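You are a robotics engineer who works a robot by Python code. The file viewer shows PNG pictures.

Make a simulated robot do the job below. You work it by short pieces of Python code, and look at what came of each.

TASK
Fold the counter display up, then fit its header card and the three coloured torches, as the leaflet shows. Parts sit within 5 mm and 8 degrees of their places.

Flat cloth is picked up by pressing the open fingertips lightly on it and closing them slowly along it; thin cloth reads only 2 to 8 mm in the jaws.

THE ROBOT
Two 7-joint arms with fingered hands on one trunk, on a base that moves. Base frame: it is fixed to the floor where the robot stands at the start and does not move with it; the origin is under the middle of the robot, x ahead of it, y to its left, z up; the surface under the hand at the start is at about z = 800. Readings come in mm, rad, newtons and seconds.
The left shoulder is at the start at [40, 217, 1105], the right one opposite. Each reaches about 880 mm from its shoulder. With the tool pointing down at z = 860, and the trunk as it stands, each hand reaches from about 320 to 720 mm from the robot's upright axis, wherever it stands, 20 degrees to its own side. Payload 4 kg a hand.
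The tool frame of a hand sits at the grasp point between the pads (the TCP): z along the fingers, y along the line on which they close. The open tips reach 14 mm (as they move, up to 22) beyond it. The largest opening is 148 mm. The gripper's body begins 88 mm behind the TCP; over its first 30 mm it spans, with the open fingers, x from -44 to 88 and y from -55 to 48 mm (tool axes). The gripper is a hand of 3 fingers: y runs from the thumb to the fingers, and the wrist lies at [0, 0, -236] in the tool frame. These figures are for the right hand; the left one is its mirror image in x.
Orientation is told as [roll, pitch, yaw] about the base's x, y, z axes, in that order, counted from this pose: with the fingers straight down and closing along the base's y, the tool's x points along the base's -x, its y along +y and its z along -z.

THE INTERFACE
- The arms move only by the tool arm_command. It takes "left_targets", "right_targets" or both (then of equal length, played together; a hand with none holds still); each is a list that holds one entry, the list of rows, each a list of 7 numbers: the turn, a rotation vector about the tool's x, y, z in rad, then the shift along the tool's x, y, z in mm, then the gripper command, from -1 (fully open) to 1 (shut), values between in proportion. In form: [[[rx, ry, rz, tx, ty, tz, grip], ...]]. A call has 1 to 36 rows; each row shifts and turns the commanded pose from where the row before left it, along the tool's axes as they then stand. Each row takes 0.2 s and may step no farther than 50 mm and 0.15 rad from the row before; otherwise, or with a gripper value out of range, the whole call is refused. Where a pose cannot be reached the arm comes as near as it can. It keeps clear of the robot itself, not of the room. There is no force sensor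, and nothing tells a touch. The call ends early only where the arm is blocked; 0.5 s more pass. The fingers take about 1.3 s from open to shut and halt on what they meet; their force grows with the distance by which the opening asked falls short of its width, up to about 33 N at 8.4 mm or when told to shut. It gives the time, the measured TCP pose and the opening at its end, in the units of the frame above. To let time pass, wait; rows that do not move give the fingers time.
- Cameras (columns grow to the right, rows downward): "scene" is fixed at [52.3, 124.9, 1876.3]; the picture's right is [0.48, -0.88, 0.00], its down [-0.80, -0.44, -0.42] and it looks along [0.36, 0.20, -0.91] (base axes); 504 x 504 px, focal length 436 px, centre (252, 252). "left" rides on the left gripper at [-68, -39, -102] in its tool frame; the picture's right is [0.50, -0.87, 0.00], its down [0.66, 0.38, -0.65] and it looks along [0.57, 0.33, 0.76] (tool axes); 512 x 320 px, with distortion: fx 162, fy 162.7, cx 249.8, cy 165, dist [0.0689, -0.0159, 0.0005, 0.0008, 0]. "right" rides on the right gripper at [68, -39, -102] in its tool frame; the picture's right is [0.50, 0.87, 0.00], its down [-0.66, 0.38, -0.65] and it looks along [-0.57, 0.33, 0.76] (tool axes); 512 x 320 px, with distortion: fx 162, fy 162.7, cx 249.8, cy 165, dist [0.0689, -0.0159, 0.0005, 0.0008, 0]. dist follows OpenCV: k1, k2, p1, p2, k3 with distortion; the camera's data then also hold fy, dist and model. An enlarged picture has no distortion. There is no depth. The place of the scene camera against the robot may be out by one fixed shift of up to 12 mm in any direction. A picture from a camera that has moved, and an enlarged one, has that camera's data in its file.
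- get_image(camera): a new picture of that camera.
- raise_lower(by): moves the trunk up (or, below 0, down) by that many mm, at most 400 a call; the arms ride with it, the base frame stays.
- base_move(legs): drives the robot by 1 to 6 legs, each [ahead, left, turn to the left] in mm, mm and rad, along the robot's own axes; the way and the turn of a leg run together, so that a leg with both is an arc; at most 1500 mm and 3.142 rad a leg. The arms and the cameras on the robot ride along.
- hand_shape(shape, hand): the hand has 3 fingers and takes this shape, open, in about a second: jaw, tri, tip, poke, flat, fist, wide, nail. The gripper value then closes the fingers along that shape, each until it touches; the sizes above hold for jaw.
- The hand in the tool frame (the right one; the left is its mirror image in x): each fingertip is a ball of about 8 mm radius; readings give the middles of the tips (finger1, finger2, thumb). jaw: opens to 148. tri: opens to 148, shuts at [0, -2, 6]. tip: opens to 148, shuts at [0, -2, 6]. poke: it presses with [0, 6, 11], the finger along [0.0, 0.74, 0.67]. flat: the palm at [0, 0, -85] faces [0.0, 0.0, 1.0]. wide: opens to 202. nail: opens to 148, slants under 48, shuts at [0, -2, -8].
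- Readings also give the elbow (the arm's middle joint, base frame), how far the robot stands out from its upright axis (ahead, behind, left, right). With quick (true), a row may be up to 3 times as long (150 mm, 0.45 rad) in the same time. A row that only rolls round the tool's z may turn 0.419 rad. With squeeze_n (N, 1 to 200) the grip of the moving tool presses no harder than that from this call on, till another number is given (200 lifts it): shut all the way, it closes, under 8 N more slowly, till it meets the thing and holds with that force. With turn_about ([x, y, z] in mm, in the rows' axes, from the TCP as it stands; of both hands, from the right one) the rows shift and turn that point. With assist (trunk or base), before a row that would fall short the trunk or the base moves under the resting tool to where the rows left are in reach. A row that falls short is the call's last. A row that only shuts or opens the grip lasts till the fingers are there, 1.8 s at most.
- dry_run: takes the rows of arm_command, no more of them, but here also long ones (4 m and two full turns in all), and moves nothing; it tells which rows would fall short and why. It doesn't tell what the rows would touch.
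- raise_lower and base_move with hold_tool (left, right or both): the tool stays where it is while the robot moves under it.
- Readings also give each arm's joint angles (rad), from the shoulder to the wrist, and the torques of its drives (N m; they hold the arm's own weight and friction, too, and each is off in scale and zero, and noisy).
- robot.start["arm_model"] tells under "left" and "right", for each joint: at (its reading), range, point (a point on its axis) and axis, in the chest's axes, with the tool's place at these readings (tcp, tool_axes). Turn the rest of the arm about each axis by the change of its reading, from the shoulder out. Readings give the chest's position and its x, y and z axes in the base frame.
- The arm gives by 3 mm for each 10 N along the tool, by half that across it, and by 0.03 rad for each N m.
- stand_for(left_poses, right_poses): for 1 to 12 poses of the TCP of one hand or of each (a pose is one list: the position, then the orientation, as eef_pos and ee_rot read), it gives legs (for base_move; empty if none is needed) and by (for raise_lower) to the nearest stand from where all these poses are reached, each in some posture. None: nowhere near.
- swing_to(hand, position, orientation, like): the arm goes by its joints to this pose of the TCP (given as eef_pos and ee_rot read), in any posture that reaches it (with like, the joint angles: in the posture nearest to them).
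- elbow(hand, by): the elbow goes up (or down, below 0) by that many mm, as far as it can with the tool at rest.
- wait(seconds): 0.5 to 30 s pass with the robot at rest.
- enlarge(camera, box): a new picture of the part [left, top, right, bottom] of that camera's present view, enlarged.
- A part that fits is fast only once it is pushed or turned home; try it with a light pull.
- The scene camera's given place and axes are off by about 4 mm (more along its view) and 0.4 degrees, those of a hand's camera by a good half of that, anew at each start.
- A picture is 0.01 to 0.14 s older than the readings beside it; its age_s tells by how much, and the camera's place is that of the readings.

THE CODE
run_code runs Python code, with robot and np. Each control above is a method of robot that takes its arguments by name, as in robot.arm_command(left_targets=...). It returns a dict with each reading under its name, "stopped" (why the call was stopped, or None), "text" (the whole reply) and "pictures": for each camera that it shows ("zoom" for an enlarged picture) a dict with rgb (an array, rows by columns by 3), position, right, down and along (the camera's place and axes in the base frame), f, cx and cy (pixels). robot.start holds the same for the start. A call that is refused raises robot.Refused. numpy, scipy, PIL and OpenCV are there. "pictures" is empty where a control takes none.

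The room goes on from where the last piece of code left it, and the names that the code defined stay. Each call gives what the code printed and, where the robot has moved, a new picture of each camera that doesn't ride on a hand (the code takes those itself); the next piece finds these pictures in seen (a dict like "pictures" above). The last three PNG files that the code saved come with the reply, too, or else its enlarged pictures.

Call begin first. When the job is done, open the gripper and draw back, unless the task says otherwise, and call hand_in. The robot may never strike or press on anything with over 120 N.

Request:
begin()

```text
The code runs in /workdir/runs/start0.
time: 0.0
left_eef_pos: [276.3, 405.3, 1176.9]
left_ee_rot: [-0.003, 0.0, 0.001]
left_opening: 147.6
left_shape: jaw
left_fingertips: [[-70.9, 40.0, 5.8], [71.4, 40.8, 5.4], [0.7, -82.3, 5.8]]
left_joint angles: [0.229, 2.314, 0.194, 1.895, -1.449, 2.101, -1.918]
left_joint torques: [2.44, 11.72, 3.19, -3.72, -0.06, -0.02, -0.05]
left_elbow: [11.7, 483.0, 1356.0]
right_eef_pos: [501.8, 29.8, 1191.1]
right_ee_rot: [0.0, 0.0, 0.0]
right_opening: 148.0
right_shape: jaw
right_fingertips: [[70.7, 41.0, 6.2], [-70.4, 41.2, 5.9], [-0.1, -81.2, 5.9]]
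right_joint angles: [2.436, -0.134, -2.255, 0.85, -1.175, 2.1, 1.59]
right_joint torques: [14.69, 5.8, 2.68, -4.52, 0.03, 0.08, -0.05]
right_elbow: [286.3, -144.0, 1364.6]
trunk travel left (down, up): [-275.0, 231.0]
robot x, y, heading: [0.9, 2.5, -0.004]
stands out: [585.0, 276.0, 563.0, 276.0]
chest position: [3.1, 2.2, 1104.7]
chest axes: [[1.0, 0.0, -0.0031], [0.0, 1.0, -0.002], [0.0031, 0.002, 1.0]]
at 0 s; pictures: scene
```

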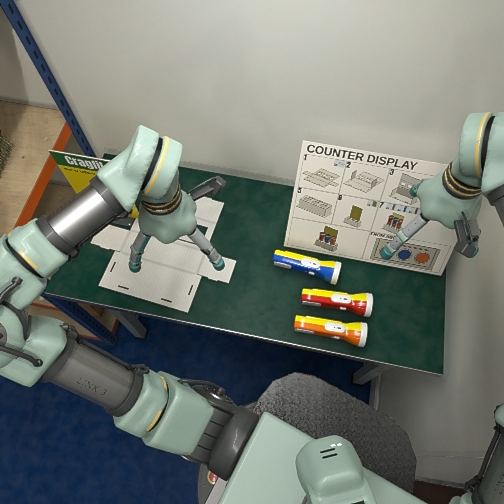

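```python
from PIL import Image
import json
print({k:v for k,v in robot.start.items() if k not in ('pictures','text')})
def save(p,name,scale=1):
    im=Image.fromarray(np.asarray(p['rgb']).astype(np.uint8))
    if scale!=1: im=im.resize((int(im.width*scale),int(im.height*scale)),Image.LANCZOS)
    im.save(name)
r=robot.enlarge(camera='scene',box=[280,125,455,300])
print({k:v for k,v in r['pictures']['zoom'].items() if k!='rgb'}, r['pictures']['zoom']['rgb'].shape)
save(r['pictures']['zoom'],'a.png',2)
l=robot.get_image(camera='left'); save(l['pictures']['left'],'l.png',2)
rr=robot.get_image(camera='right'); save(rr['pictures']['right'],'r.png',2)
print({k:v for k,v in rr['pictures']['right'].items() if k!='rgb'})
```

```text
{'stopped': None, 'time': 0.0, 'left_eef_pos': [276.3, 405.3, 1176.9], 'left_ee_rot': [-0.003, 0.0, 0.001], 'left_opening': 147.6, 'left_shape': 'jaw', 'left_fingertips': [[-70.9, 40.0, 5.8], [71.4, 40.8, 5.4], [0.7, -82.3, 5.8]], 'left_joint angles': [0.229, 2.314, 0.194, 1.895, -1.449, 2.101, -1.918], 'left_joint torques': [2.44, 11.72, 3.19, -3.72, -0.06, -0.02, -0.05], 'left_elbow': [11.7, 483.0, 1356.0], 'right_eef_pos': [501.8, 29.8, 1191.1], 'right_ee_rot': [0.0, 0.0, 0.0], 'right_opening': 148.0, 'right_shape': 'jaw', 'right_fingertips': [[70.7, 41.0, 6.2], [-70.4, 41.2, 5.9], [-0.1, -81.2, 5.9]], 'right_joint angles': [2.436, -0.134, -2.255, 0.85, -1.175, 2.1, 1.59], 'right_joint torques': [14.69, 5.8, 2.68, -4.52, 0.03, 0.08, -0.05], 'right_elbow': [286.3, -144.0, 1364.6], 'trunk travel left (down, up)': [-275.0, 231.0], 'robot x, y, heading': [0.9, 2.5, -0.004], 'stands out': [585.0, 276.0, 563.0, 276.0], 'chest position': [3.1, 2.2, 1104.7], 'chest axes': [[1.0, 0.0, -0.0031], [0.0, 1.0, -0.002], [0.0031, 0.002, 1.0]], 'arm_model': {'left':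 {'at': [0.22864, 2.31361, 0.19303, 1.89613, -1.44862, 2.10085, -1.91829], 'range': [[-1.15192, 2.96706], [-0.40143, 2.56563], [-2.56563, 2.56563], [0.03491, 2.51327], [-2.86234, 2.86234], [-2.86234, 2.86234], [-3.00197, 3.00197]], 'point': [[36.5, 144.2, 1.2], [36.5, 214.3, 1.4], [19.5, 294.9, 73.7], [7.5, 478.9, 253.2], [94.1, 466.7, 287.3], [268.6, 399.0, 312.4], [268.9, 399.2, 257.4]], 'axis': [[0.0, -1.0, -0.002], [0.9733, -0.0005, 0.2297], [0.1554, -0.7352, -0.6598], [0.3527, 0.6652, -0.6581], [-0.924, 0.3586, -0.1328], [-0.298, 0.8125, 0.501], [-0.0054, -0.003, 1.0]], 'slides': [False, False, False, False, False, False, False], 'tcp': [269.9, 399.7, 76.7], 'tool_axes': [[-1.0, -0.0005, -0.0053], [-0.0005, 1.0, 0.003], [0.0054, 0.003, -1.0]]}, 'right': {'at': [2.437, -0.13387, -2.25549, 0.85015, -1.17496, 2.09928, 1.58999], 'range': [[-1.15192, 2.96706], [-0.40143, 2.56563], [-2.56563, 2.56563], [0.03491, 2.51327], [-2.86234, 2.86234], [-2.86234, 2.86234], [-3.00197, 3.00197]], 'point': [[36.5, -148.6, 0.6], [36.5, -218.8, 0.5], [106.6, -204.3, 83.5], [282.6, -147.5, 262.5], [354.1, -100.7, 301.2], [493.0, 24.9, 326.7], [493.3, 25.1, 271.7]], 'axis': [[0.0, -1.0, -0.002], [0.7639, 0.0013, -0.6453], [0.6396, 0.132, 0.7573], [-0.6462, 0.6258, 0.4367], [0.7348, 0.6647, 0.1349], [-0.0127, 0.8675, -0.4974], [0.0065, 0.0033, -1.0]], 'slides': [False, False, False, False, False, False, False], 'tcp': [494.5, 25.7, 91.0], 'tool_axes': [[-1.0, 0.0008, -0.0065], [0.0008, 1.0, 0.0034], [0.0065, 0.0033, -1.0]]}}}
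{'position': array([  52.3,  124.9, 1876.3]), 'right': array([ 0.4834, -0.8754,  0.    ]), 'down': array([-0.796 , -0.4396, -0.4161]), 'along': array([ 0.3643,  0.2012, -0.9093]), 'f': 1255.7, 'cx': -80.6, 'cy': 365.8, 'age_s': 0.088} (504, 504, 3)
{'position': array([ 434.5,   -8.7, 1292.7]), 'right': array([-4.990e-01,  8.666e-01, -7.000e-04]), 'down': array([0.6551, 0.3776, 0.6545]), 'along': array([ 0.5674,  0.3261, -0.7561]), 'f': 162.0, 'cx': 249.8, 'cy': 165.0, 'fy': 162.7, 'dist': array([ 0.0689, -0.0159,  0.0005,  0.0008,  0.    ]), 'model': 'radial', 'age_s': 0.049}
at 0 s; pictures: a.png, l.png, r.png
```

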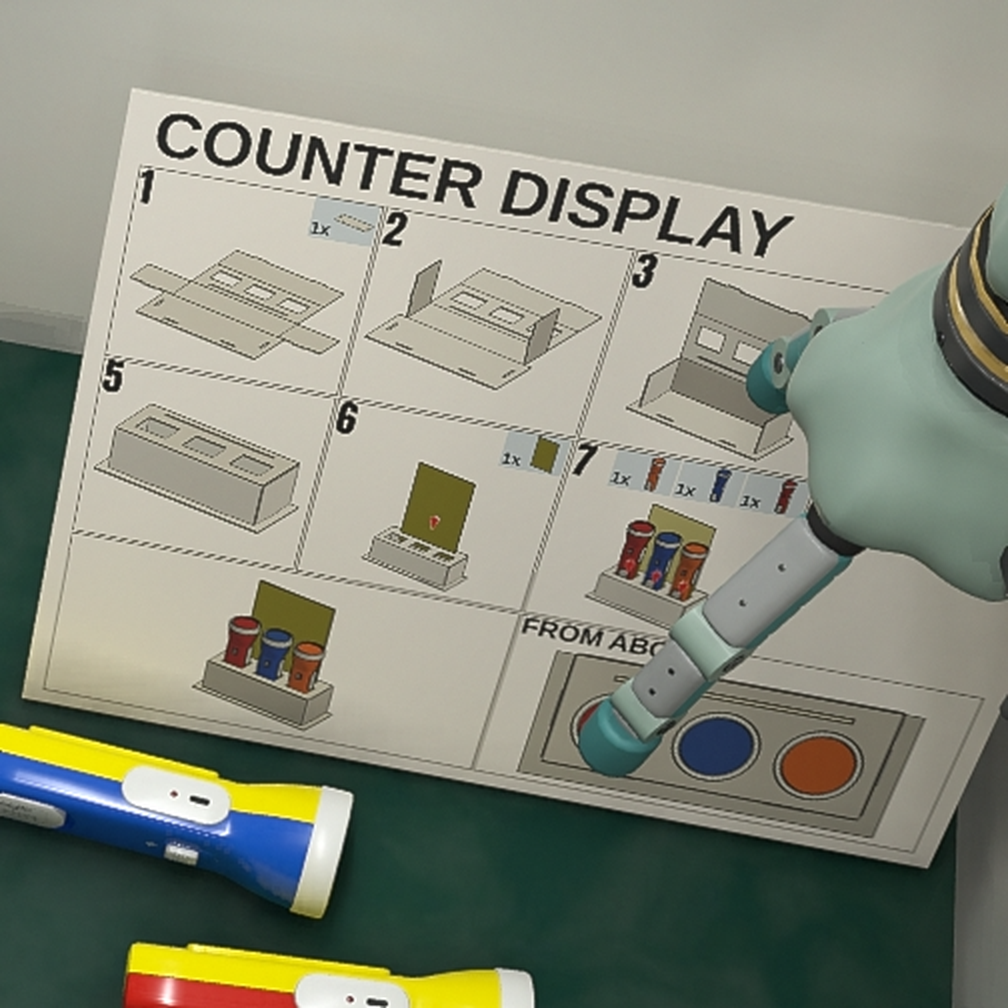

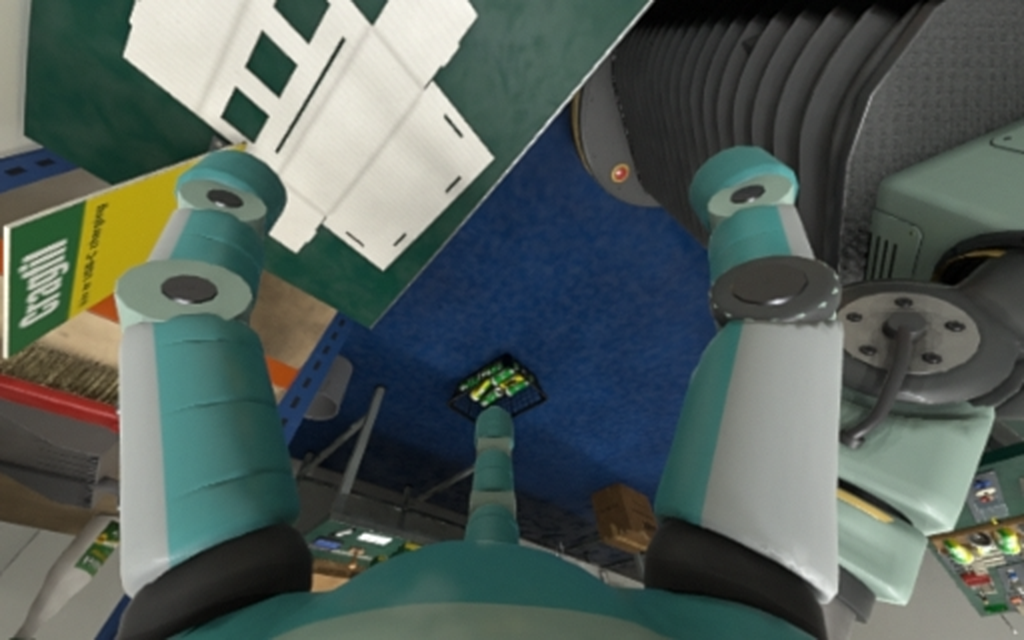

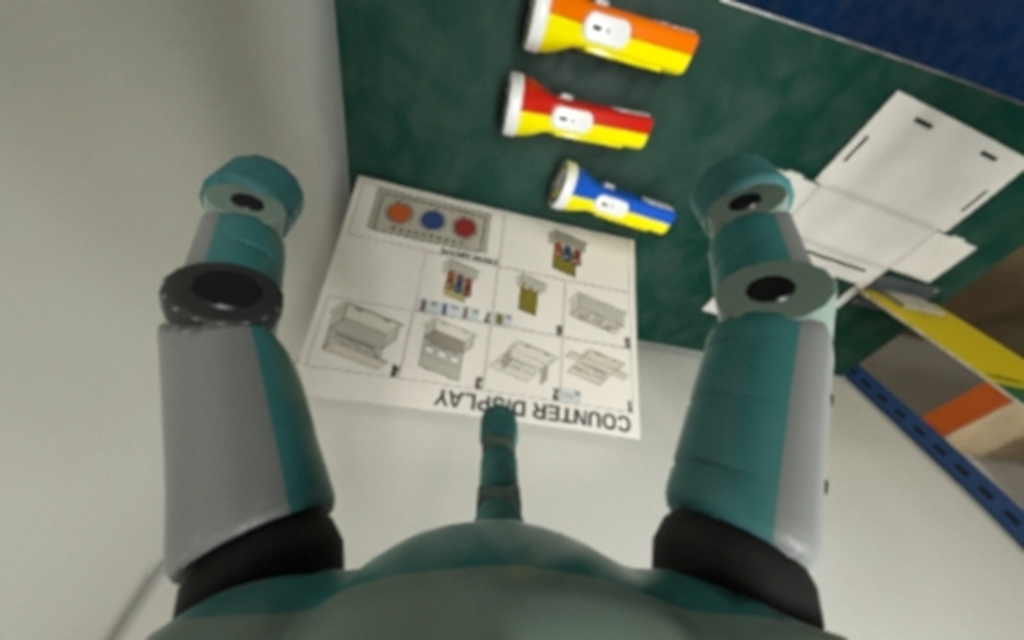

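```python
import cv2
from scipy.spatial.transform import Rotation as Rot
R0=np.diag([-1.,1,-1])
def rpy2R(rpy): return Rot.from_euler('xyz',rpy).as_matrix()@R0
def R2rpy(R): return Rot.from_matrix(R@R0.T).as_euler('xyz')
def ray(p,u,v):
    f=p['f']; fy=p.get('fy',f)
    if 'dist' in p and p['dist'] is not None:
        K=np.array([[f,0,p['cx']],[0,fy,p['cy']],[0,0,1]])
        x,y=cv2.undistortPointsIter(np.array([[[u,v]]],float),K,np.array(p['dist'],float),None,None,(3,100,1e-9))[0,0]
    else: x,y=(u-p['cx'])/f,(v-p['cy'])/fy
    d=x*np.array(p['right'])+y*np.array(p['down'])+np.array(p['along'])
    return np.array(p['position'],float),d/np.linalg.norm(d)
def onz(p,u,v,z=800):
    o,d=ray(p,u,v); return o+d*(z-o[2])/d[2]
def proj(p,X):
    X=np.atleast_2d(np.array(X,float))-np.array(p['position'])
    x=X@np.array(p['right']);y=X@np.array(p['down']);z=X@np.array(p['along'])
    x=x/z;y=y/z
    if 'dist' in p and p['dist'] is not None:
        k1,k2,p1,p2,k3=p['dist'];r2=x*x+y*y;g=1+k1*r2+k2*r2**2+k3*r2**3
        x,y=x*g+2*p1*x*y+p2*(r2+2*x*x),y*g+p1*(r2+2*y*y)+2*p2*x*y
    return np.stack([p['cx']+p['f']*x,p['cy']+p.get('fy',p['f'])*y],1)
def tri(obs):
    A=np.zeros((3,3));b=np.zeros(3)
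    for p,u,v in obs:
        o,d=ray(p,u,v);M=np.eye(3)-np.outer(d,d);A+=M;b+=M@o
    X=np.linalg.solve(A,b)
    res=[np.linalg.norm(np.cross(X-ray(p,u,v)[0],ray(p,u,v)[1])) for p,u,v in obs]
    return X,np.round(res,1)
np.set_printoptions(precision=3,suppress=True)
S=robot.start['pictures']['scene']
for n,uv in dict(tableFR=(443,374),tableFL=(50,290),tableBR=(447,220),tableB=(290,185),blankc1=(99,286),blankc2=(189,312),blue=(307,266),red=(337,302),orange=(330,330),leafL=(285,247),leafR=(442,275)).items():
    print(n,onz(S,*uv))
```

```text
tableFR [ 423.05  -195.448  800.   ]
tableFL [133.075 771.957 800.   ]
tableBR [834.847 -68.686 800.   ]
tableB [725.501 369.934 800.   ]
blankc1 [203.837 666.751 800.   ]
blankc2 [258.203 422.432 800.   ]
blue [518.58 214.32 800.  ]
red [465.331 102.547 800.   ]
orange [389.691  87.644 800.   ]
leafL [540.179 291.467 800.   ]
leafR [ 668.279 -110.264  800.   ]
at 0 s; pictures: none, as the robot has not moved
```

```python
ST={'last':robot.start}
GR={'left':-1.0,'right':-1.0}
def upd(r):
    if 'left_eef_pos' in r: ST['last']=r
    return r
def pose(h):
    r=ST['last']; return np.array(r[h+'_eef_pos'],float), rpy2R(r[h+'_ee_rot'])
def mkrows(p0,Ra,wps,g0,step=40,rstep=0.12):
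    # wps: list of (p,R,g[,n])
    rows=[];p=p0.copy();R=Ra.copy();g=g0
    for w in wps:
        p1=np.array(w[0],float) if w[0] is not None else p; R1=w[1] if w[1] is not None else R; g1=w[2] if len(w)>2 and w[2] is not None else g
        rv=Rot.from_matrix(R.T@R1).as_rotvec()
        n=max(1,int(np.ceil(np.linalg.norm(p1-p)/step-1e-9)),int(np.ceil(np.linalg.norm(rv)/rstep-1e-9)))
        if len(w)>3 and w[3]: n=max(n,w[3])
        pa=p.copy();Rs=R.copy();ga=g
        for i in range(1,n+1):
            pn=pa+(p1-pa)*i/n; Rn=Rs@Rot.from_rotvec(rv*i/n).as_matrix()
            rows.append([*map(float,Rot.from_matrix(R.T@Rn).as_rotvec()),*map(float,R.T@(pn-p)),float(np.clip(ga+(g1-ga)*i/n,-1,1))])
            p,R=pn,Rn
        g=g1
    return rows,g
def show(h):
    r=ST['last']; print(h,'pos',r[h+'_eef_pos'],'rot',r[h+'_ee_rot'],'open',r[h+'_opening'],'q',r[h+'_joint angles'],'elb',r[h+'_elbow'],'t',r['time'])
def path(h,wps,step=40,rstep=0.12,quiet=False,**kw):
    p,R=pose(h)
    rows,g=mkrows(p,R,wps,GR[h],step,rstep)
    for i in range(0,len(rows),36):
        r=upd(robot.arm_command(**{h+'_targets':[rows[i:i+36]]},**kw))
        GR[h]=rows[i:i+36][-1][6]
        if r['stopped']: print('STOPPED',r['stopped']);break
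    if not quiet: show(h)
    return r
def go(h,p=None,R=None,g=None,n=None,**kw): return path(h,[(p,R,g,n)],**kw)
def dry(h,wps):
    p,R=pose(h); rows,g=mkrows(p,R,wps,GR[h],200,0.5)
    return robot.dry_run(**{h+'_targets':[rows]})['text']
print(dry('right',[([380,-100,1250],R0)]))
print(dry('left',[([200,350,1250],R0)]))
r=go('right',[380,-100,1230],R0)
print(r['text'])
```

```text
every row is in reach
right fingertips at the last pose, as now bent (base frame): [[307.0, -60.0, 1245.0], [449.0, -60.0, 1245.0], [378.0, -183.0, 1245.0]]
every row is in reach
left fingertips at the last pose, as now bent (base frame): [[271.0, 389.0, 1245.0], [129.0, 389.0, 1245.0], [200.0, 266.0, 1245.0]]
STOPPED stopped in row 4 (right hand): the arm was blocked; the commanded pose is now the measured one
right pos [463.3, -8.2, 1203.7] rot [-0.007, -0.004, 0.001] open 148.0 q [2.524, 0.038, -2.152, 1.14, -1.203, 2.018, 1.738] elb [264.9, -203.7, 1394.6] t 1.2
time: 1.2
left_eef_pos: [276.1, 404.8, 1177.2]
left_ee_rot: [-0.003, 0.0, 0.001]
left_opening: 147.6
left_shape: jaw
left_fingertips: [[-70.9, 40.0, 5.8], [71.4, 40.8, 5.4], [0.7, -82.3, 5.8]]
left_joint angles: [0.223, 2.314, 0.195, 1.895, -1.447, 2.1, -1.916]
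left_joint torques: [3.28, 11.33, 3.14, -3.83, -0.12, -0.02, -0.02]
left_elbow: [13.5, 482.1, 1357.5]
right_eef_pos: [463.3, -8.2, 1203.7]
right_ee_rot: [-0.007, -0.004, 0.001]
right_opening: 148.0
right_shape: jaw
right_fingertips: [[70.7, 41.0, 6.2], [-70.4, 41.2, 5.9], [-0.1, -81.2, 5.9]]
right_joint angles: [2.524, 0.038, -2.152, 1.14, -1.203, 2.018, 1.738]
right_joint torques: [12.43, 4.73, 3.67, -4.65, 0.04, 0.09, 0.0]
right_elbow: [264.9, -203.7, 1394.6]
right joints allow a turn about the tool's z of: [1.396, -4.712]
trunk travel left (down, up): [-275.0, 230.0]
robot x, y, heading: [0.8, 2.5, -0.004]
stands out: [547.0, 276.0, 563.0, 283.0]
chest position: [3.1, 3.4, 1105.0]
chest axes: [[1.0, -0.0003, -0.0023], [0.0003, 1.0, -0.0024], [0.0023, 0.0024, 1.0]]
stopped in row 4 (right hand): the arm was blocked; the commanded pose is now the measured one
at 1 s; pictures: scene
```

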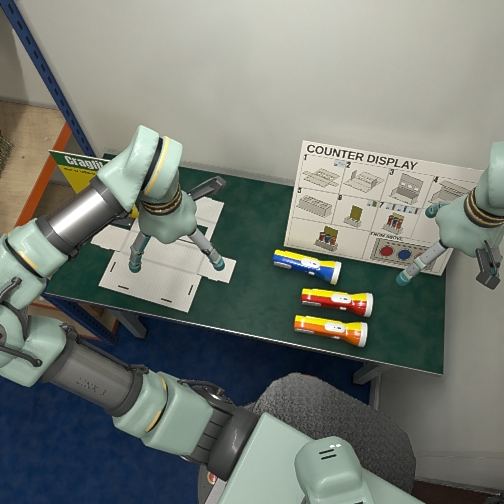

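```python
l=robot.get_image(camera='left')['pictures']['left']
print(ray(l,170,160),ray(l,143,215))
for uv in [(186,163),(325,1),(13,67)]: print(onz(l,*uv))
r=robot.enlarge(camera='scene',box=[0,110,250,360]); save(r['pictures']['zoom'],'a.png',2)
r=robot.enlarge(camera='left',box=[100,120,300,320]); save(r['pictures']['zoom'],'b.png',2)
print(r['pictures']['zoom']['rgb'].shape)
```

```text
(array([ 345.2,  365.7, 1279.4]), array([-0.275,  0.66 , -0.699])) (array([ 345.2,  365.7, 1279.4]), array([-0.362,  0.811, -0.46 ]))
[116.449 778.291 800.   ]
[288.394 220.741 800.   ]
[550.013 915.221 800.   ]
(320, 512, 3)
at 1 s; pictures: a.png, b.png
```

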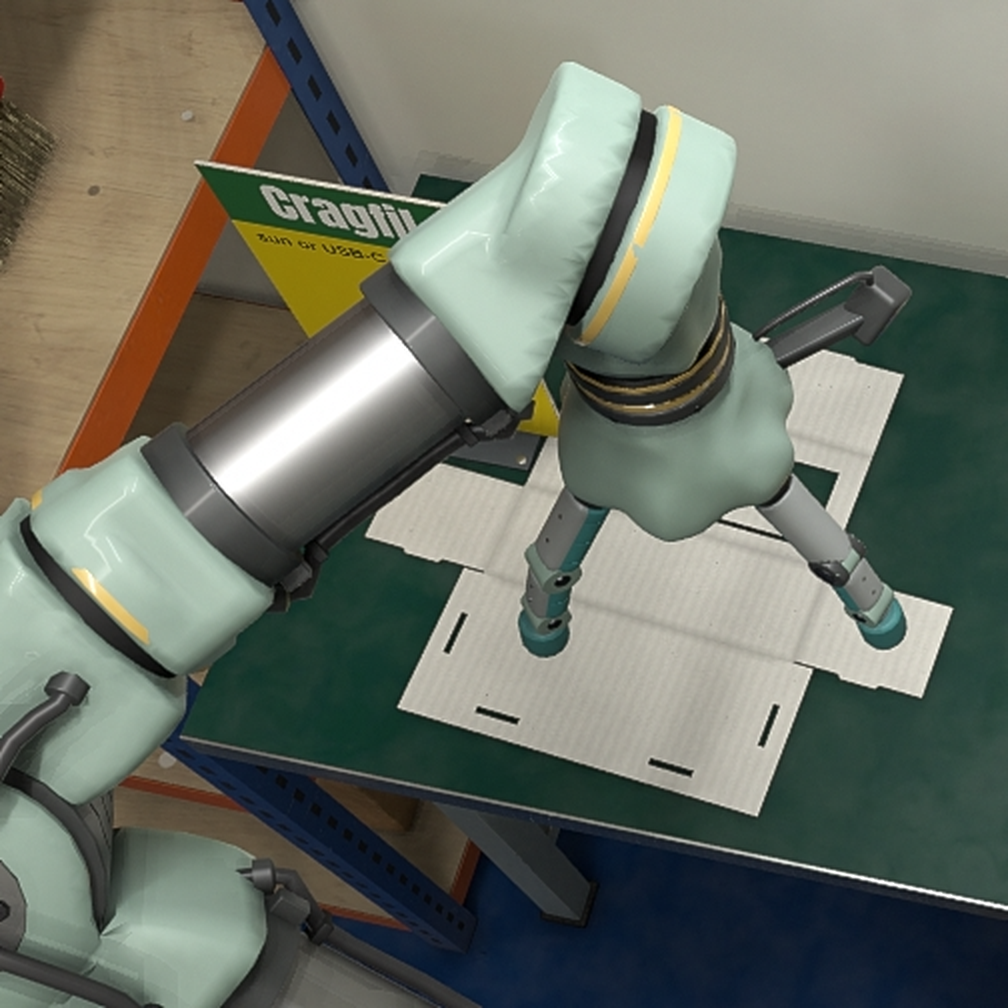

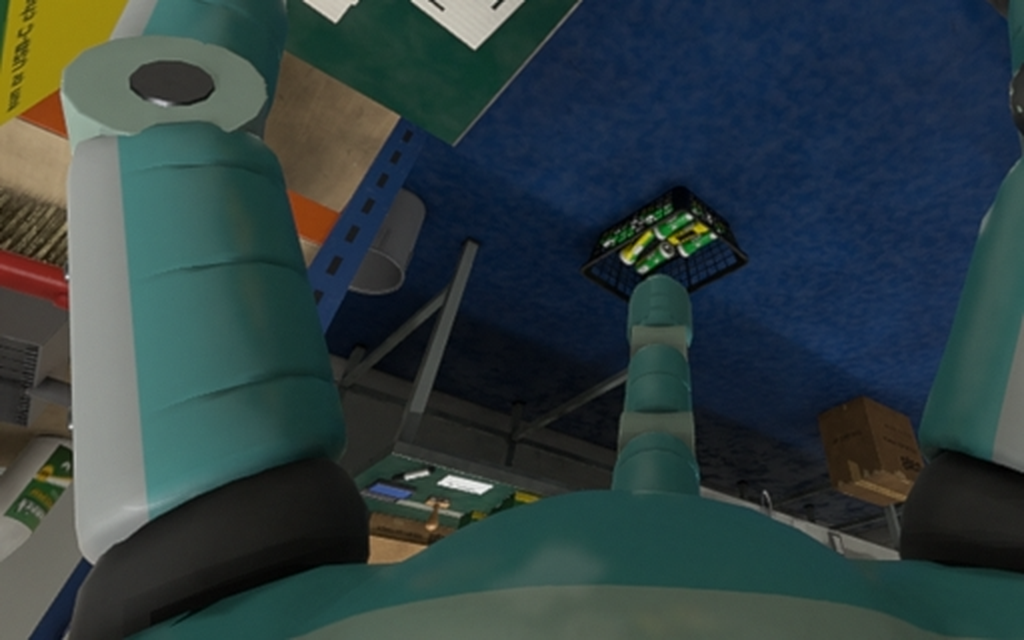

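```python
print(onz(S,115,343,0),onz(S,143,337,0))
r=upd(robot.base_move(legs=[[-25,85,0],[-10,40,0.15]]))
print(r['text'])
```

```text
[139.449 849.16    0.   ] [219.516 758.305   0.   ]
time: 3.8
left_eef_pos: [177.4, 562.7, 1177.5]
left_ee_rot: [-0.001, 0.004, 0.148]
left_opening: 147.6
left_shape: jaw
left_fingertips: [[-70.9, 40.0, 5.8], [71.4, 40.8, 5.4], [0.7, -82.3, 5.8]]
left_joint angles: [0.227, 2.314, 0.194, 1.895, -1.447, 2.1, -1.918]
left_joint torques: [3.07, 10.71, 2.77, -4.05, -0.13, 0.04, -0.02]
left_elbow: [-96.5, 600.7, 1355.2]
right_eef_pos: [424.0, 183.8, 1202.4]
right_ee_rot: [-0.005, -0.001, 0.152]
right_opening: 148.0
right_shape: jaw
right_fingertips: [[70.7, 41.0, 6.2], [-70.4, 41.2, 5.9], [-0.1, -81.2, 5.9]]
right_joint angles: [2.525, 0.037, -2.152, 1.143, -1.201, 2.014, 1.742]
right_joint torques: [13.32, 3.08, 4.09, -4.63, 0.13, 0.15, 0.0]
right_elbow: [255.4, -39.1, 1396.4]
trunk travel left (down, up): [-275.0, 230.0]
robot x, y, heading: [-39.9, 125.0, 0.145]
stands out: [547.0, 276.0, 561.0, 285.0]
chest position: [-31.9, 126.0, 1104.0]
chest axes: [[0.9889, 0.1484, -0.0034], [-0.1484, 0.9889, -0.0003], [0.0034, 0.0008, 1.0]]
at 4 s; pictures: scene
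```

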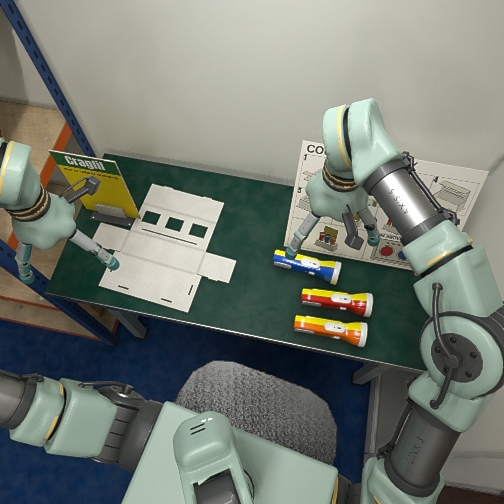

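```python
def zoom(cam,box,name=None,s=2):
    p=robot.enlarge(camera=cam,box=[int(b) for b in box])['pictures']['zoom']
    if name: save(p,name,s)
    return p
def cam(c,name=None,s=2):
    p=robot.get_image(camera=c)['pictures'][c]
    if name: save(p,name,s)
    return p
ZB=zoom('scene',[85,165,245,325],'a.png')
ZH=zoom('scene',[40,135,150,245],'b.png')
L1=cam('left','l.png')
```

```text
at 4 s; pictures: a.png, b.png, l.png
```

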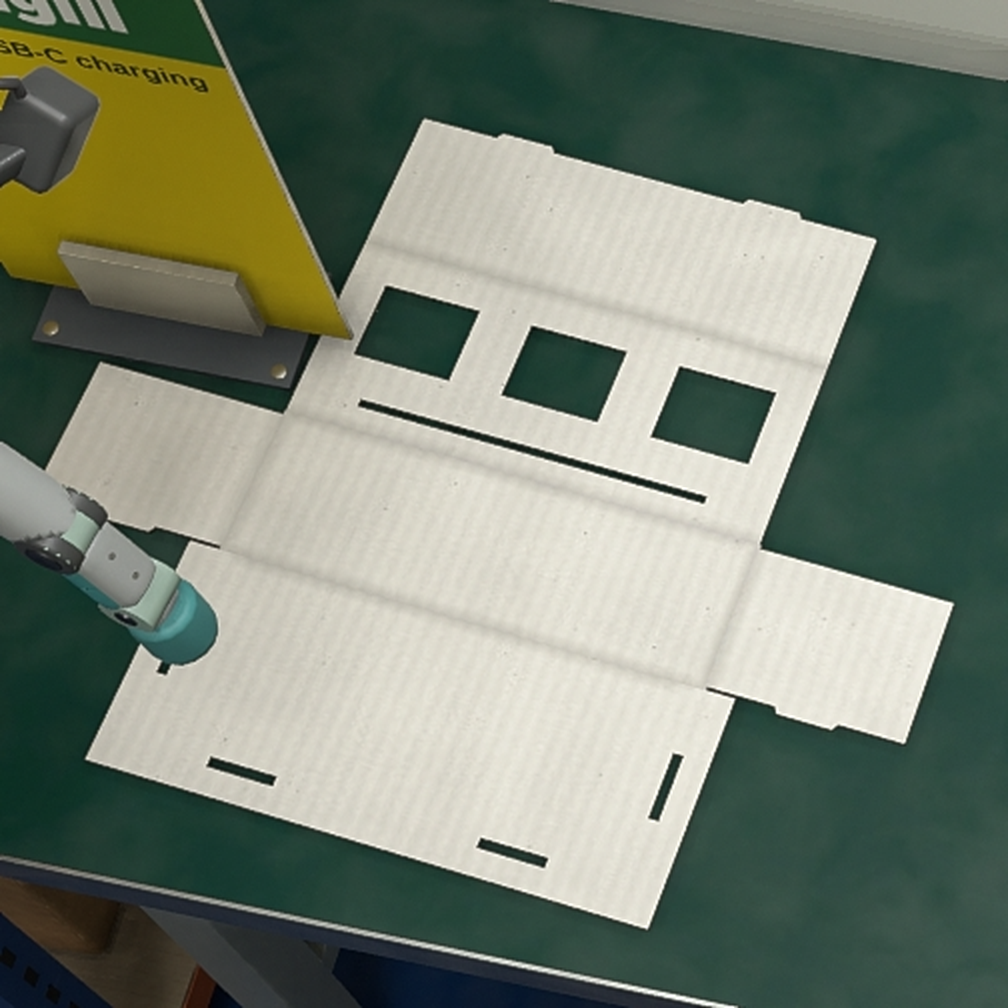

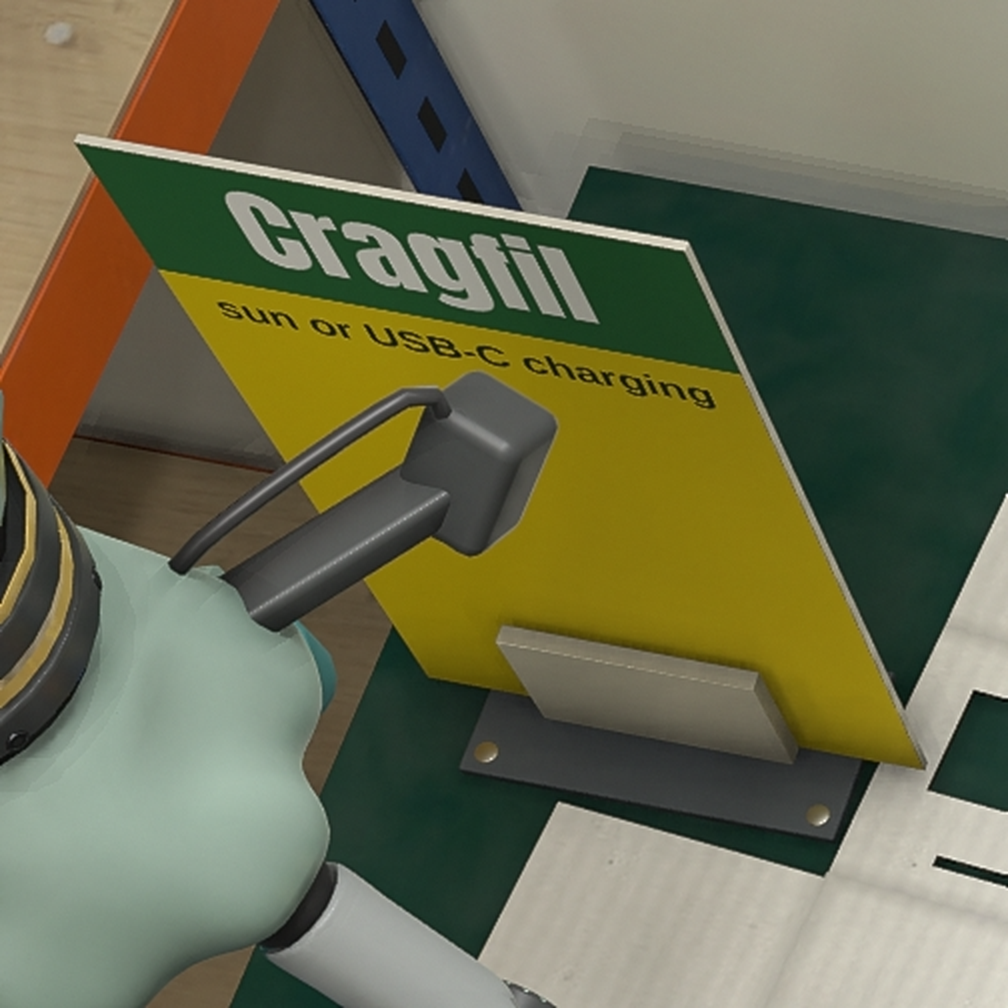

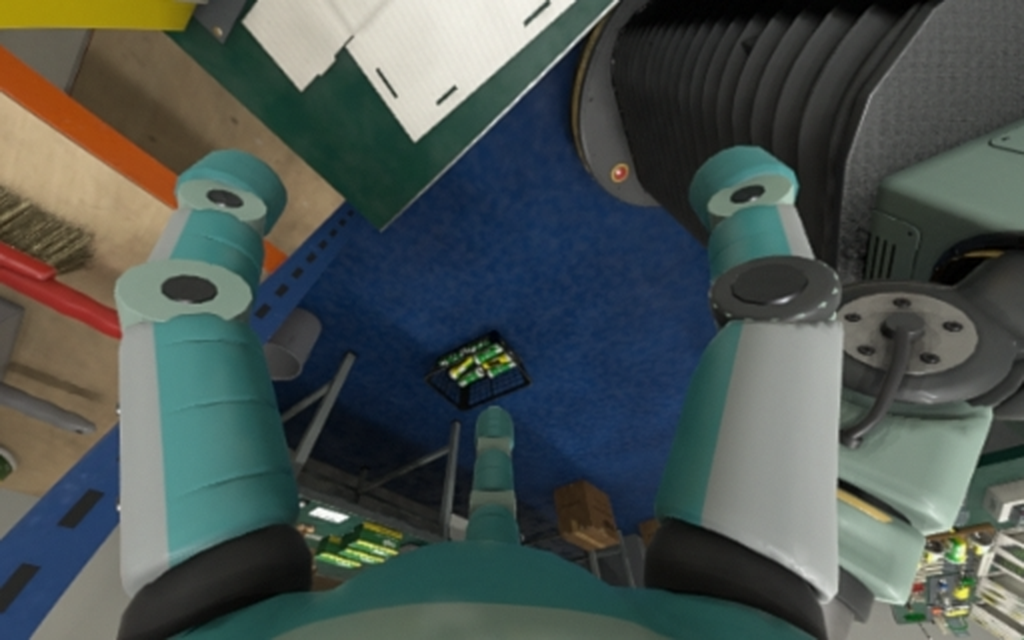

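```python
R1=cam('right','r.png')
print(dry('right',[([330,50,1050],rpy2R([0,0,0.15]))]))
```

```text
every row is in reach
right fingertips at the last pose, as now bent (base frame): [[251.0, 81.0, 1045.0], [392.0, 102.0, 1045.0], [340.0, -30.0, 1045.0]]
at 4 s; pictures: scene, r.png
```

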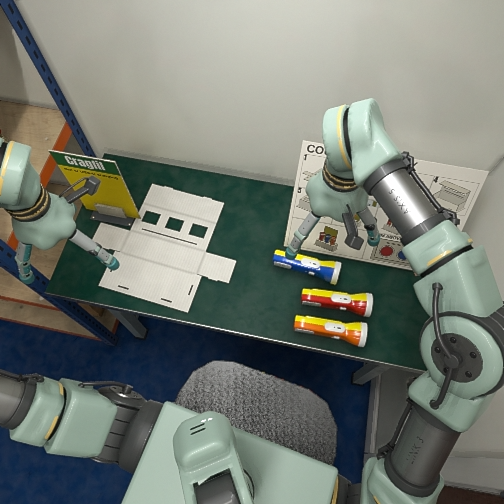

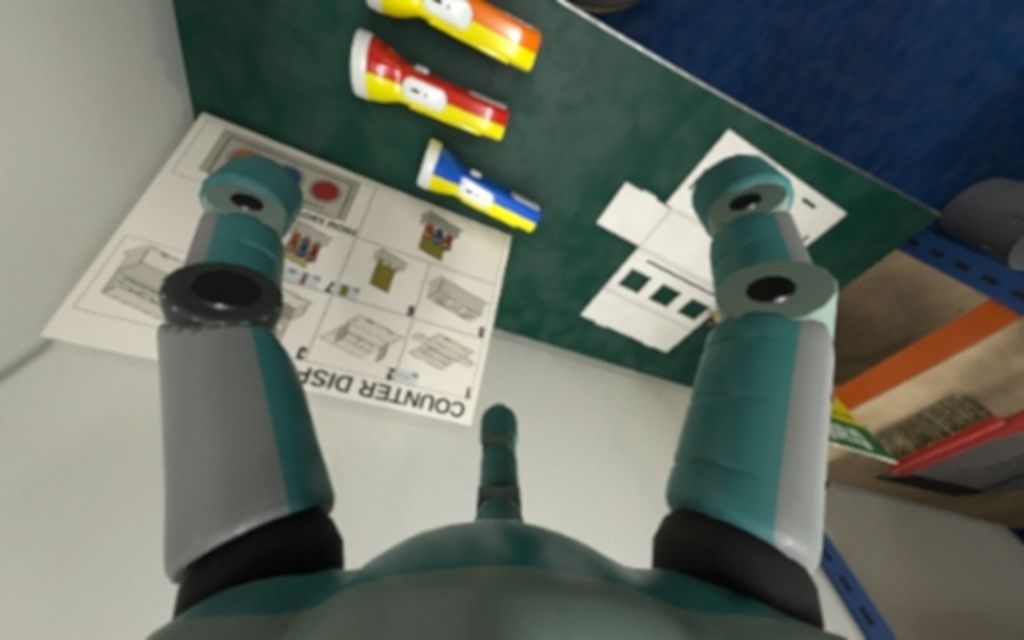

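```python
AM=robot.start['arm_model']
def chest():
    r=ST['last']; return np.array(r['chest position']), np.array(r['chest axes']).T
def fk(h,q,ch=None):
    m=AM[h]; T=np.eye(4); pts=[]
    for i in range(7):
        a=np.array(m['axis'][i]);a=a/np.linalg.norm(a);p=np.array(m['point'][i])
        pts.append(T[:3,:3]@p+T[:3,3])
        Rj=Rot.from_rotvec(a*(q[i]-m['at'][i])).as_matrix();Tj=np.eye(4);Tj[:3,:3]=Rj;Tj[:3,3]=p-Rj@p
        T=T@Tj
    tcp=T[:3,:3]@np.array(m['tcp'])+T[:3,3]; Rt=T[:3,:3]@np.array(m['tool_axes']).T
    c,C=ch if ch is not None else chest()
    return C@tcp+c, C@Rt, np.array(pts)@C.T+c
for h in ('left','right'):
    p,R,pts=fk(h,ST['last'][h+'_joint angles']); print(p,R2rpy(R),pts[3],pose(h)[0]); 
print(chest())
```

```text
[ 176.385  561.102 1179.771] [ 0.002 -0.002  0.149] [ -94.299  600.84  1357.196] [ 177.4  562.7 1177.5]
[ 422.2    181.218 1203.98 ] [-0.002 -0.005  0.151] [ 257.675  -40.565 1393.38 ] [ 424.   183.8 1202.4]
(array([ -31.9,  126. , 1104. ]), array([[ 0.989, -0.148,  0.003],
       [ 0.148,  0.989,  0.001],
       [-0.003, -0.   ,  1.   ]]))
at 4 s; pictures: none, as the robot has not moved
```

```python
TH=0.291
U=np.array([np.cos(TH),np.sin(TH),0]);V=np.array([-np.sin(TH),np.cos(TH),0]);Z=np.array([0,0,1.])
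def uv(p): p=np.array(p,float); return np.array([p@U,p@V,p[2]])
def W(u,v,z): return u*U+v*V+z*Z
def show(h):
    r=ST['last']; print(h,'pos',r[h+'_eef_pos'],'uvz',np.round(uv(r[h+'_eef_pos']),1),'rot',r[h+'_ee_rot'],'open',r[h+'_opening'],'q',r[h+'_joint angles'],'elb uvz',np.round(uv(r[h+'_elbow'])),'t',r['time'])
show('left');show('right')
go('right',W(440,-20,1180),rpy2R([0,0,0.15]),step=25)
```

```text
left pos [177.4, 562.7, 1177.5] uvz [ 331.4  488.1 1177.5] rot [-0.001, 0.004, 0.148] open 147.6 q [0.227, 2.314, 0.194, 1.895, -1.447, 2.1, -1.918] elb uvz [  80.  603. 1355.] t 3.8
right pos [424.0, 183.8, 1202.4] uvz [ 458.9   54.4 1202.4] rot [-0.005, -0.001, 0.152] open 148.0 q [2.525, 0.037, -2.152, 1.143, -1.201, 2.014, 1.742] elb uvz [ 233. -111. 1396.] t 3.8
right pos [423.6, 107.0, 1182.2] uvz [ 436.5  -19.  1182.2] rot [-0.007, -0.001, 0.154] open 148.0 q [2.56, 0.253, -2.169, 1.408, -1.227, 1.902, 1.805] elb uvz [ 208. -185. 1397.] t 5.7
at 6 s; pictures: scene
```

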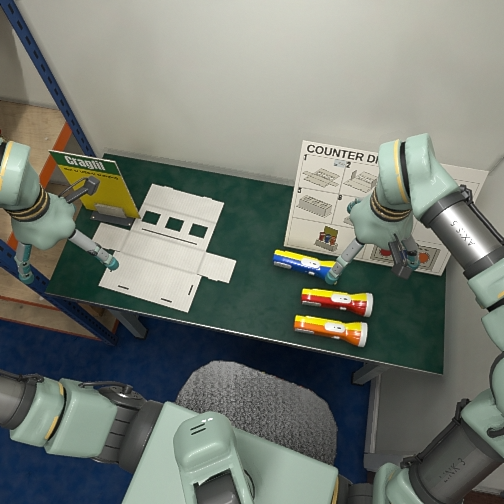

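```python
go('left',W(340,330,1200),rpy2R([0,0,0.15]),step=30)
def drive_to(u,v,hd=TH,**kw):
    x,y,h=ST['last']['robot x, y, heading']; d=W(u,v,0)-np.array([x,y,0]); c,s=np.cos(h),np.sin(h)
    legs=[[float(c*d[0]+s*d[1]),float(-s*d[0]+c*d[1]),0.]]
    if abs(hd-h)>0.02: legs.append([0,0,float(hd-h)])
    r=upd(robot.base_move(legs=legs,**kw)); x,y,h=r['robot x, y, heading']; print('base',uv([x,y,0]),h,r['stopped'],r['stands out'])
    return r
drive_to(0,280,0.145)
show('left');show('right')
```

```text
left pos [228.9, 411.4, 1200.0] uvz [ 337.3  328.4 1200. ] rot [-0.002, 0.002, 0.15] open 147.6 q [-0.161, 2.436, 0.82, 1.916, -1.265, 2.03, -1.405] elb uvz [ 170.  545. 1390.] t 8.3
base [  1.663 281.247   0.   ] 0.15 None [535.0, 276.0, 520.0, 360.0]
left pos [186.8, 557.2, 1199.3] uvz [ 338.8  480.2 1199.3] rot [-0.003, 0.001, 0.153] open 147.6 q [-0.159, 2.435, 0.819, 1.918, -1.267, 2.03, -1.407] elb uvz [ 170.  696. 1388.] t 10.2
right pos [381.4, 252.9, 1183.3] uvz [ 437.9  132.8 1183.3] rot [0.0, 0.001, 0.154] open 148.0 q [2.56, 0.257, -2.168, 1.41, -1.223, 1.904, 1.803] elb uvz [ 208.  -40. 1396.] t 10.2
at 10 s; pictures: scene
```

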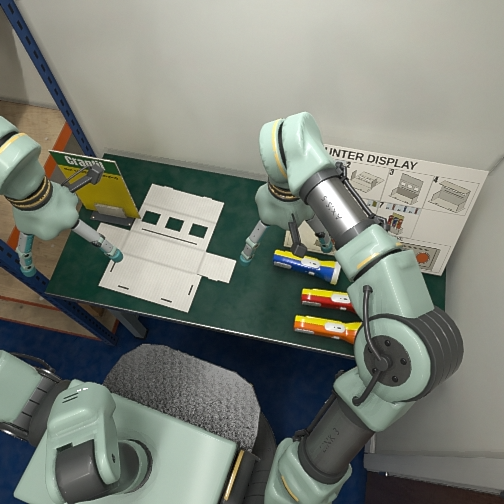

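```python
zoom('scene',[385,160,485,225],'a.png')
go('right',W(380,60,1120),rpy2R([0,0,0.15]),step=30)
go('right',W(300,0,1050),rpy2R([0,0,0.15]),step=30)
```

```text
right pos [346.9, 165.8, 1118.5] uvz [ 379.9   59.3 1118.5] rot [0.002, 0.001, 0.154] open 148.0 q [2.566, 0.552, -2.147, 1.841, -1.312, 1.74, 2.021] elb uvz [ 178. -136. 1368.] t 12.2
right pos [285.6, 84.9, 1050.9] uvz [ 298.    -0.6 1050.9] rot [0.003, 0.0, 0.145] open 148.0 q [2.562, 0.871, -2.131, 2.241, -1.475, 1.717, 2.199] elb uvz [ 124. -222. 1310.] t 14.0
at 14 s; pictures: scene, a.png
```

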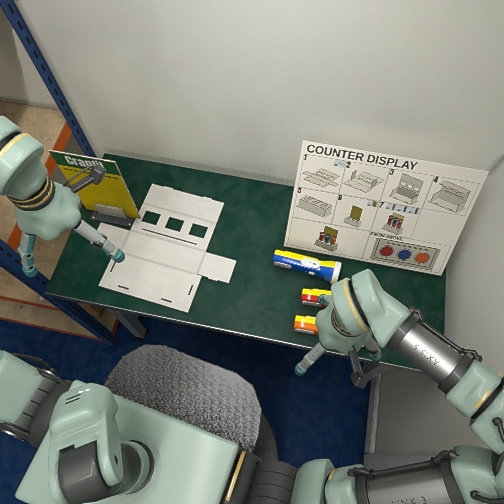

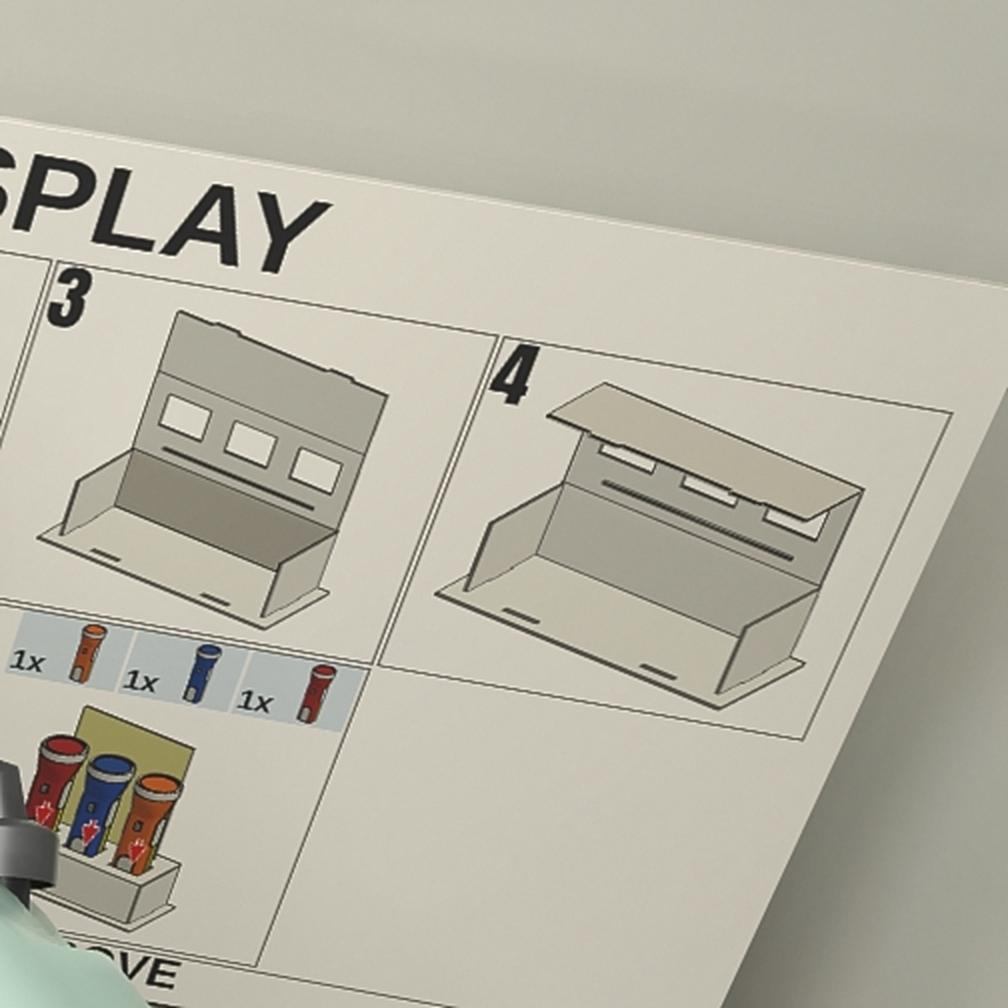

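```python
zoom('scene',[298,150,388,240],'a.png')
zoom('scene',[300,195,380,265],'b.png')
zoom('scene',[365,195,450,280],'c.png')
```

```text
at 14 s; pictures: a.png, b.png, c.png
```

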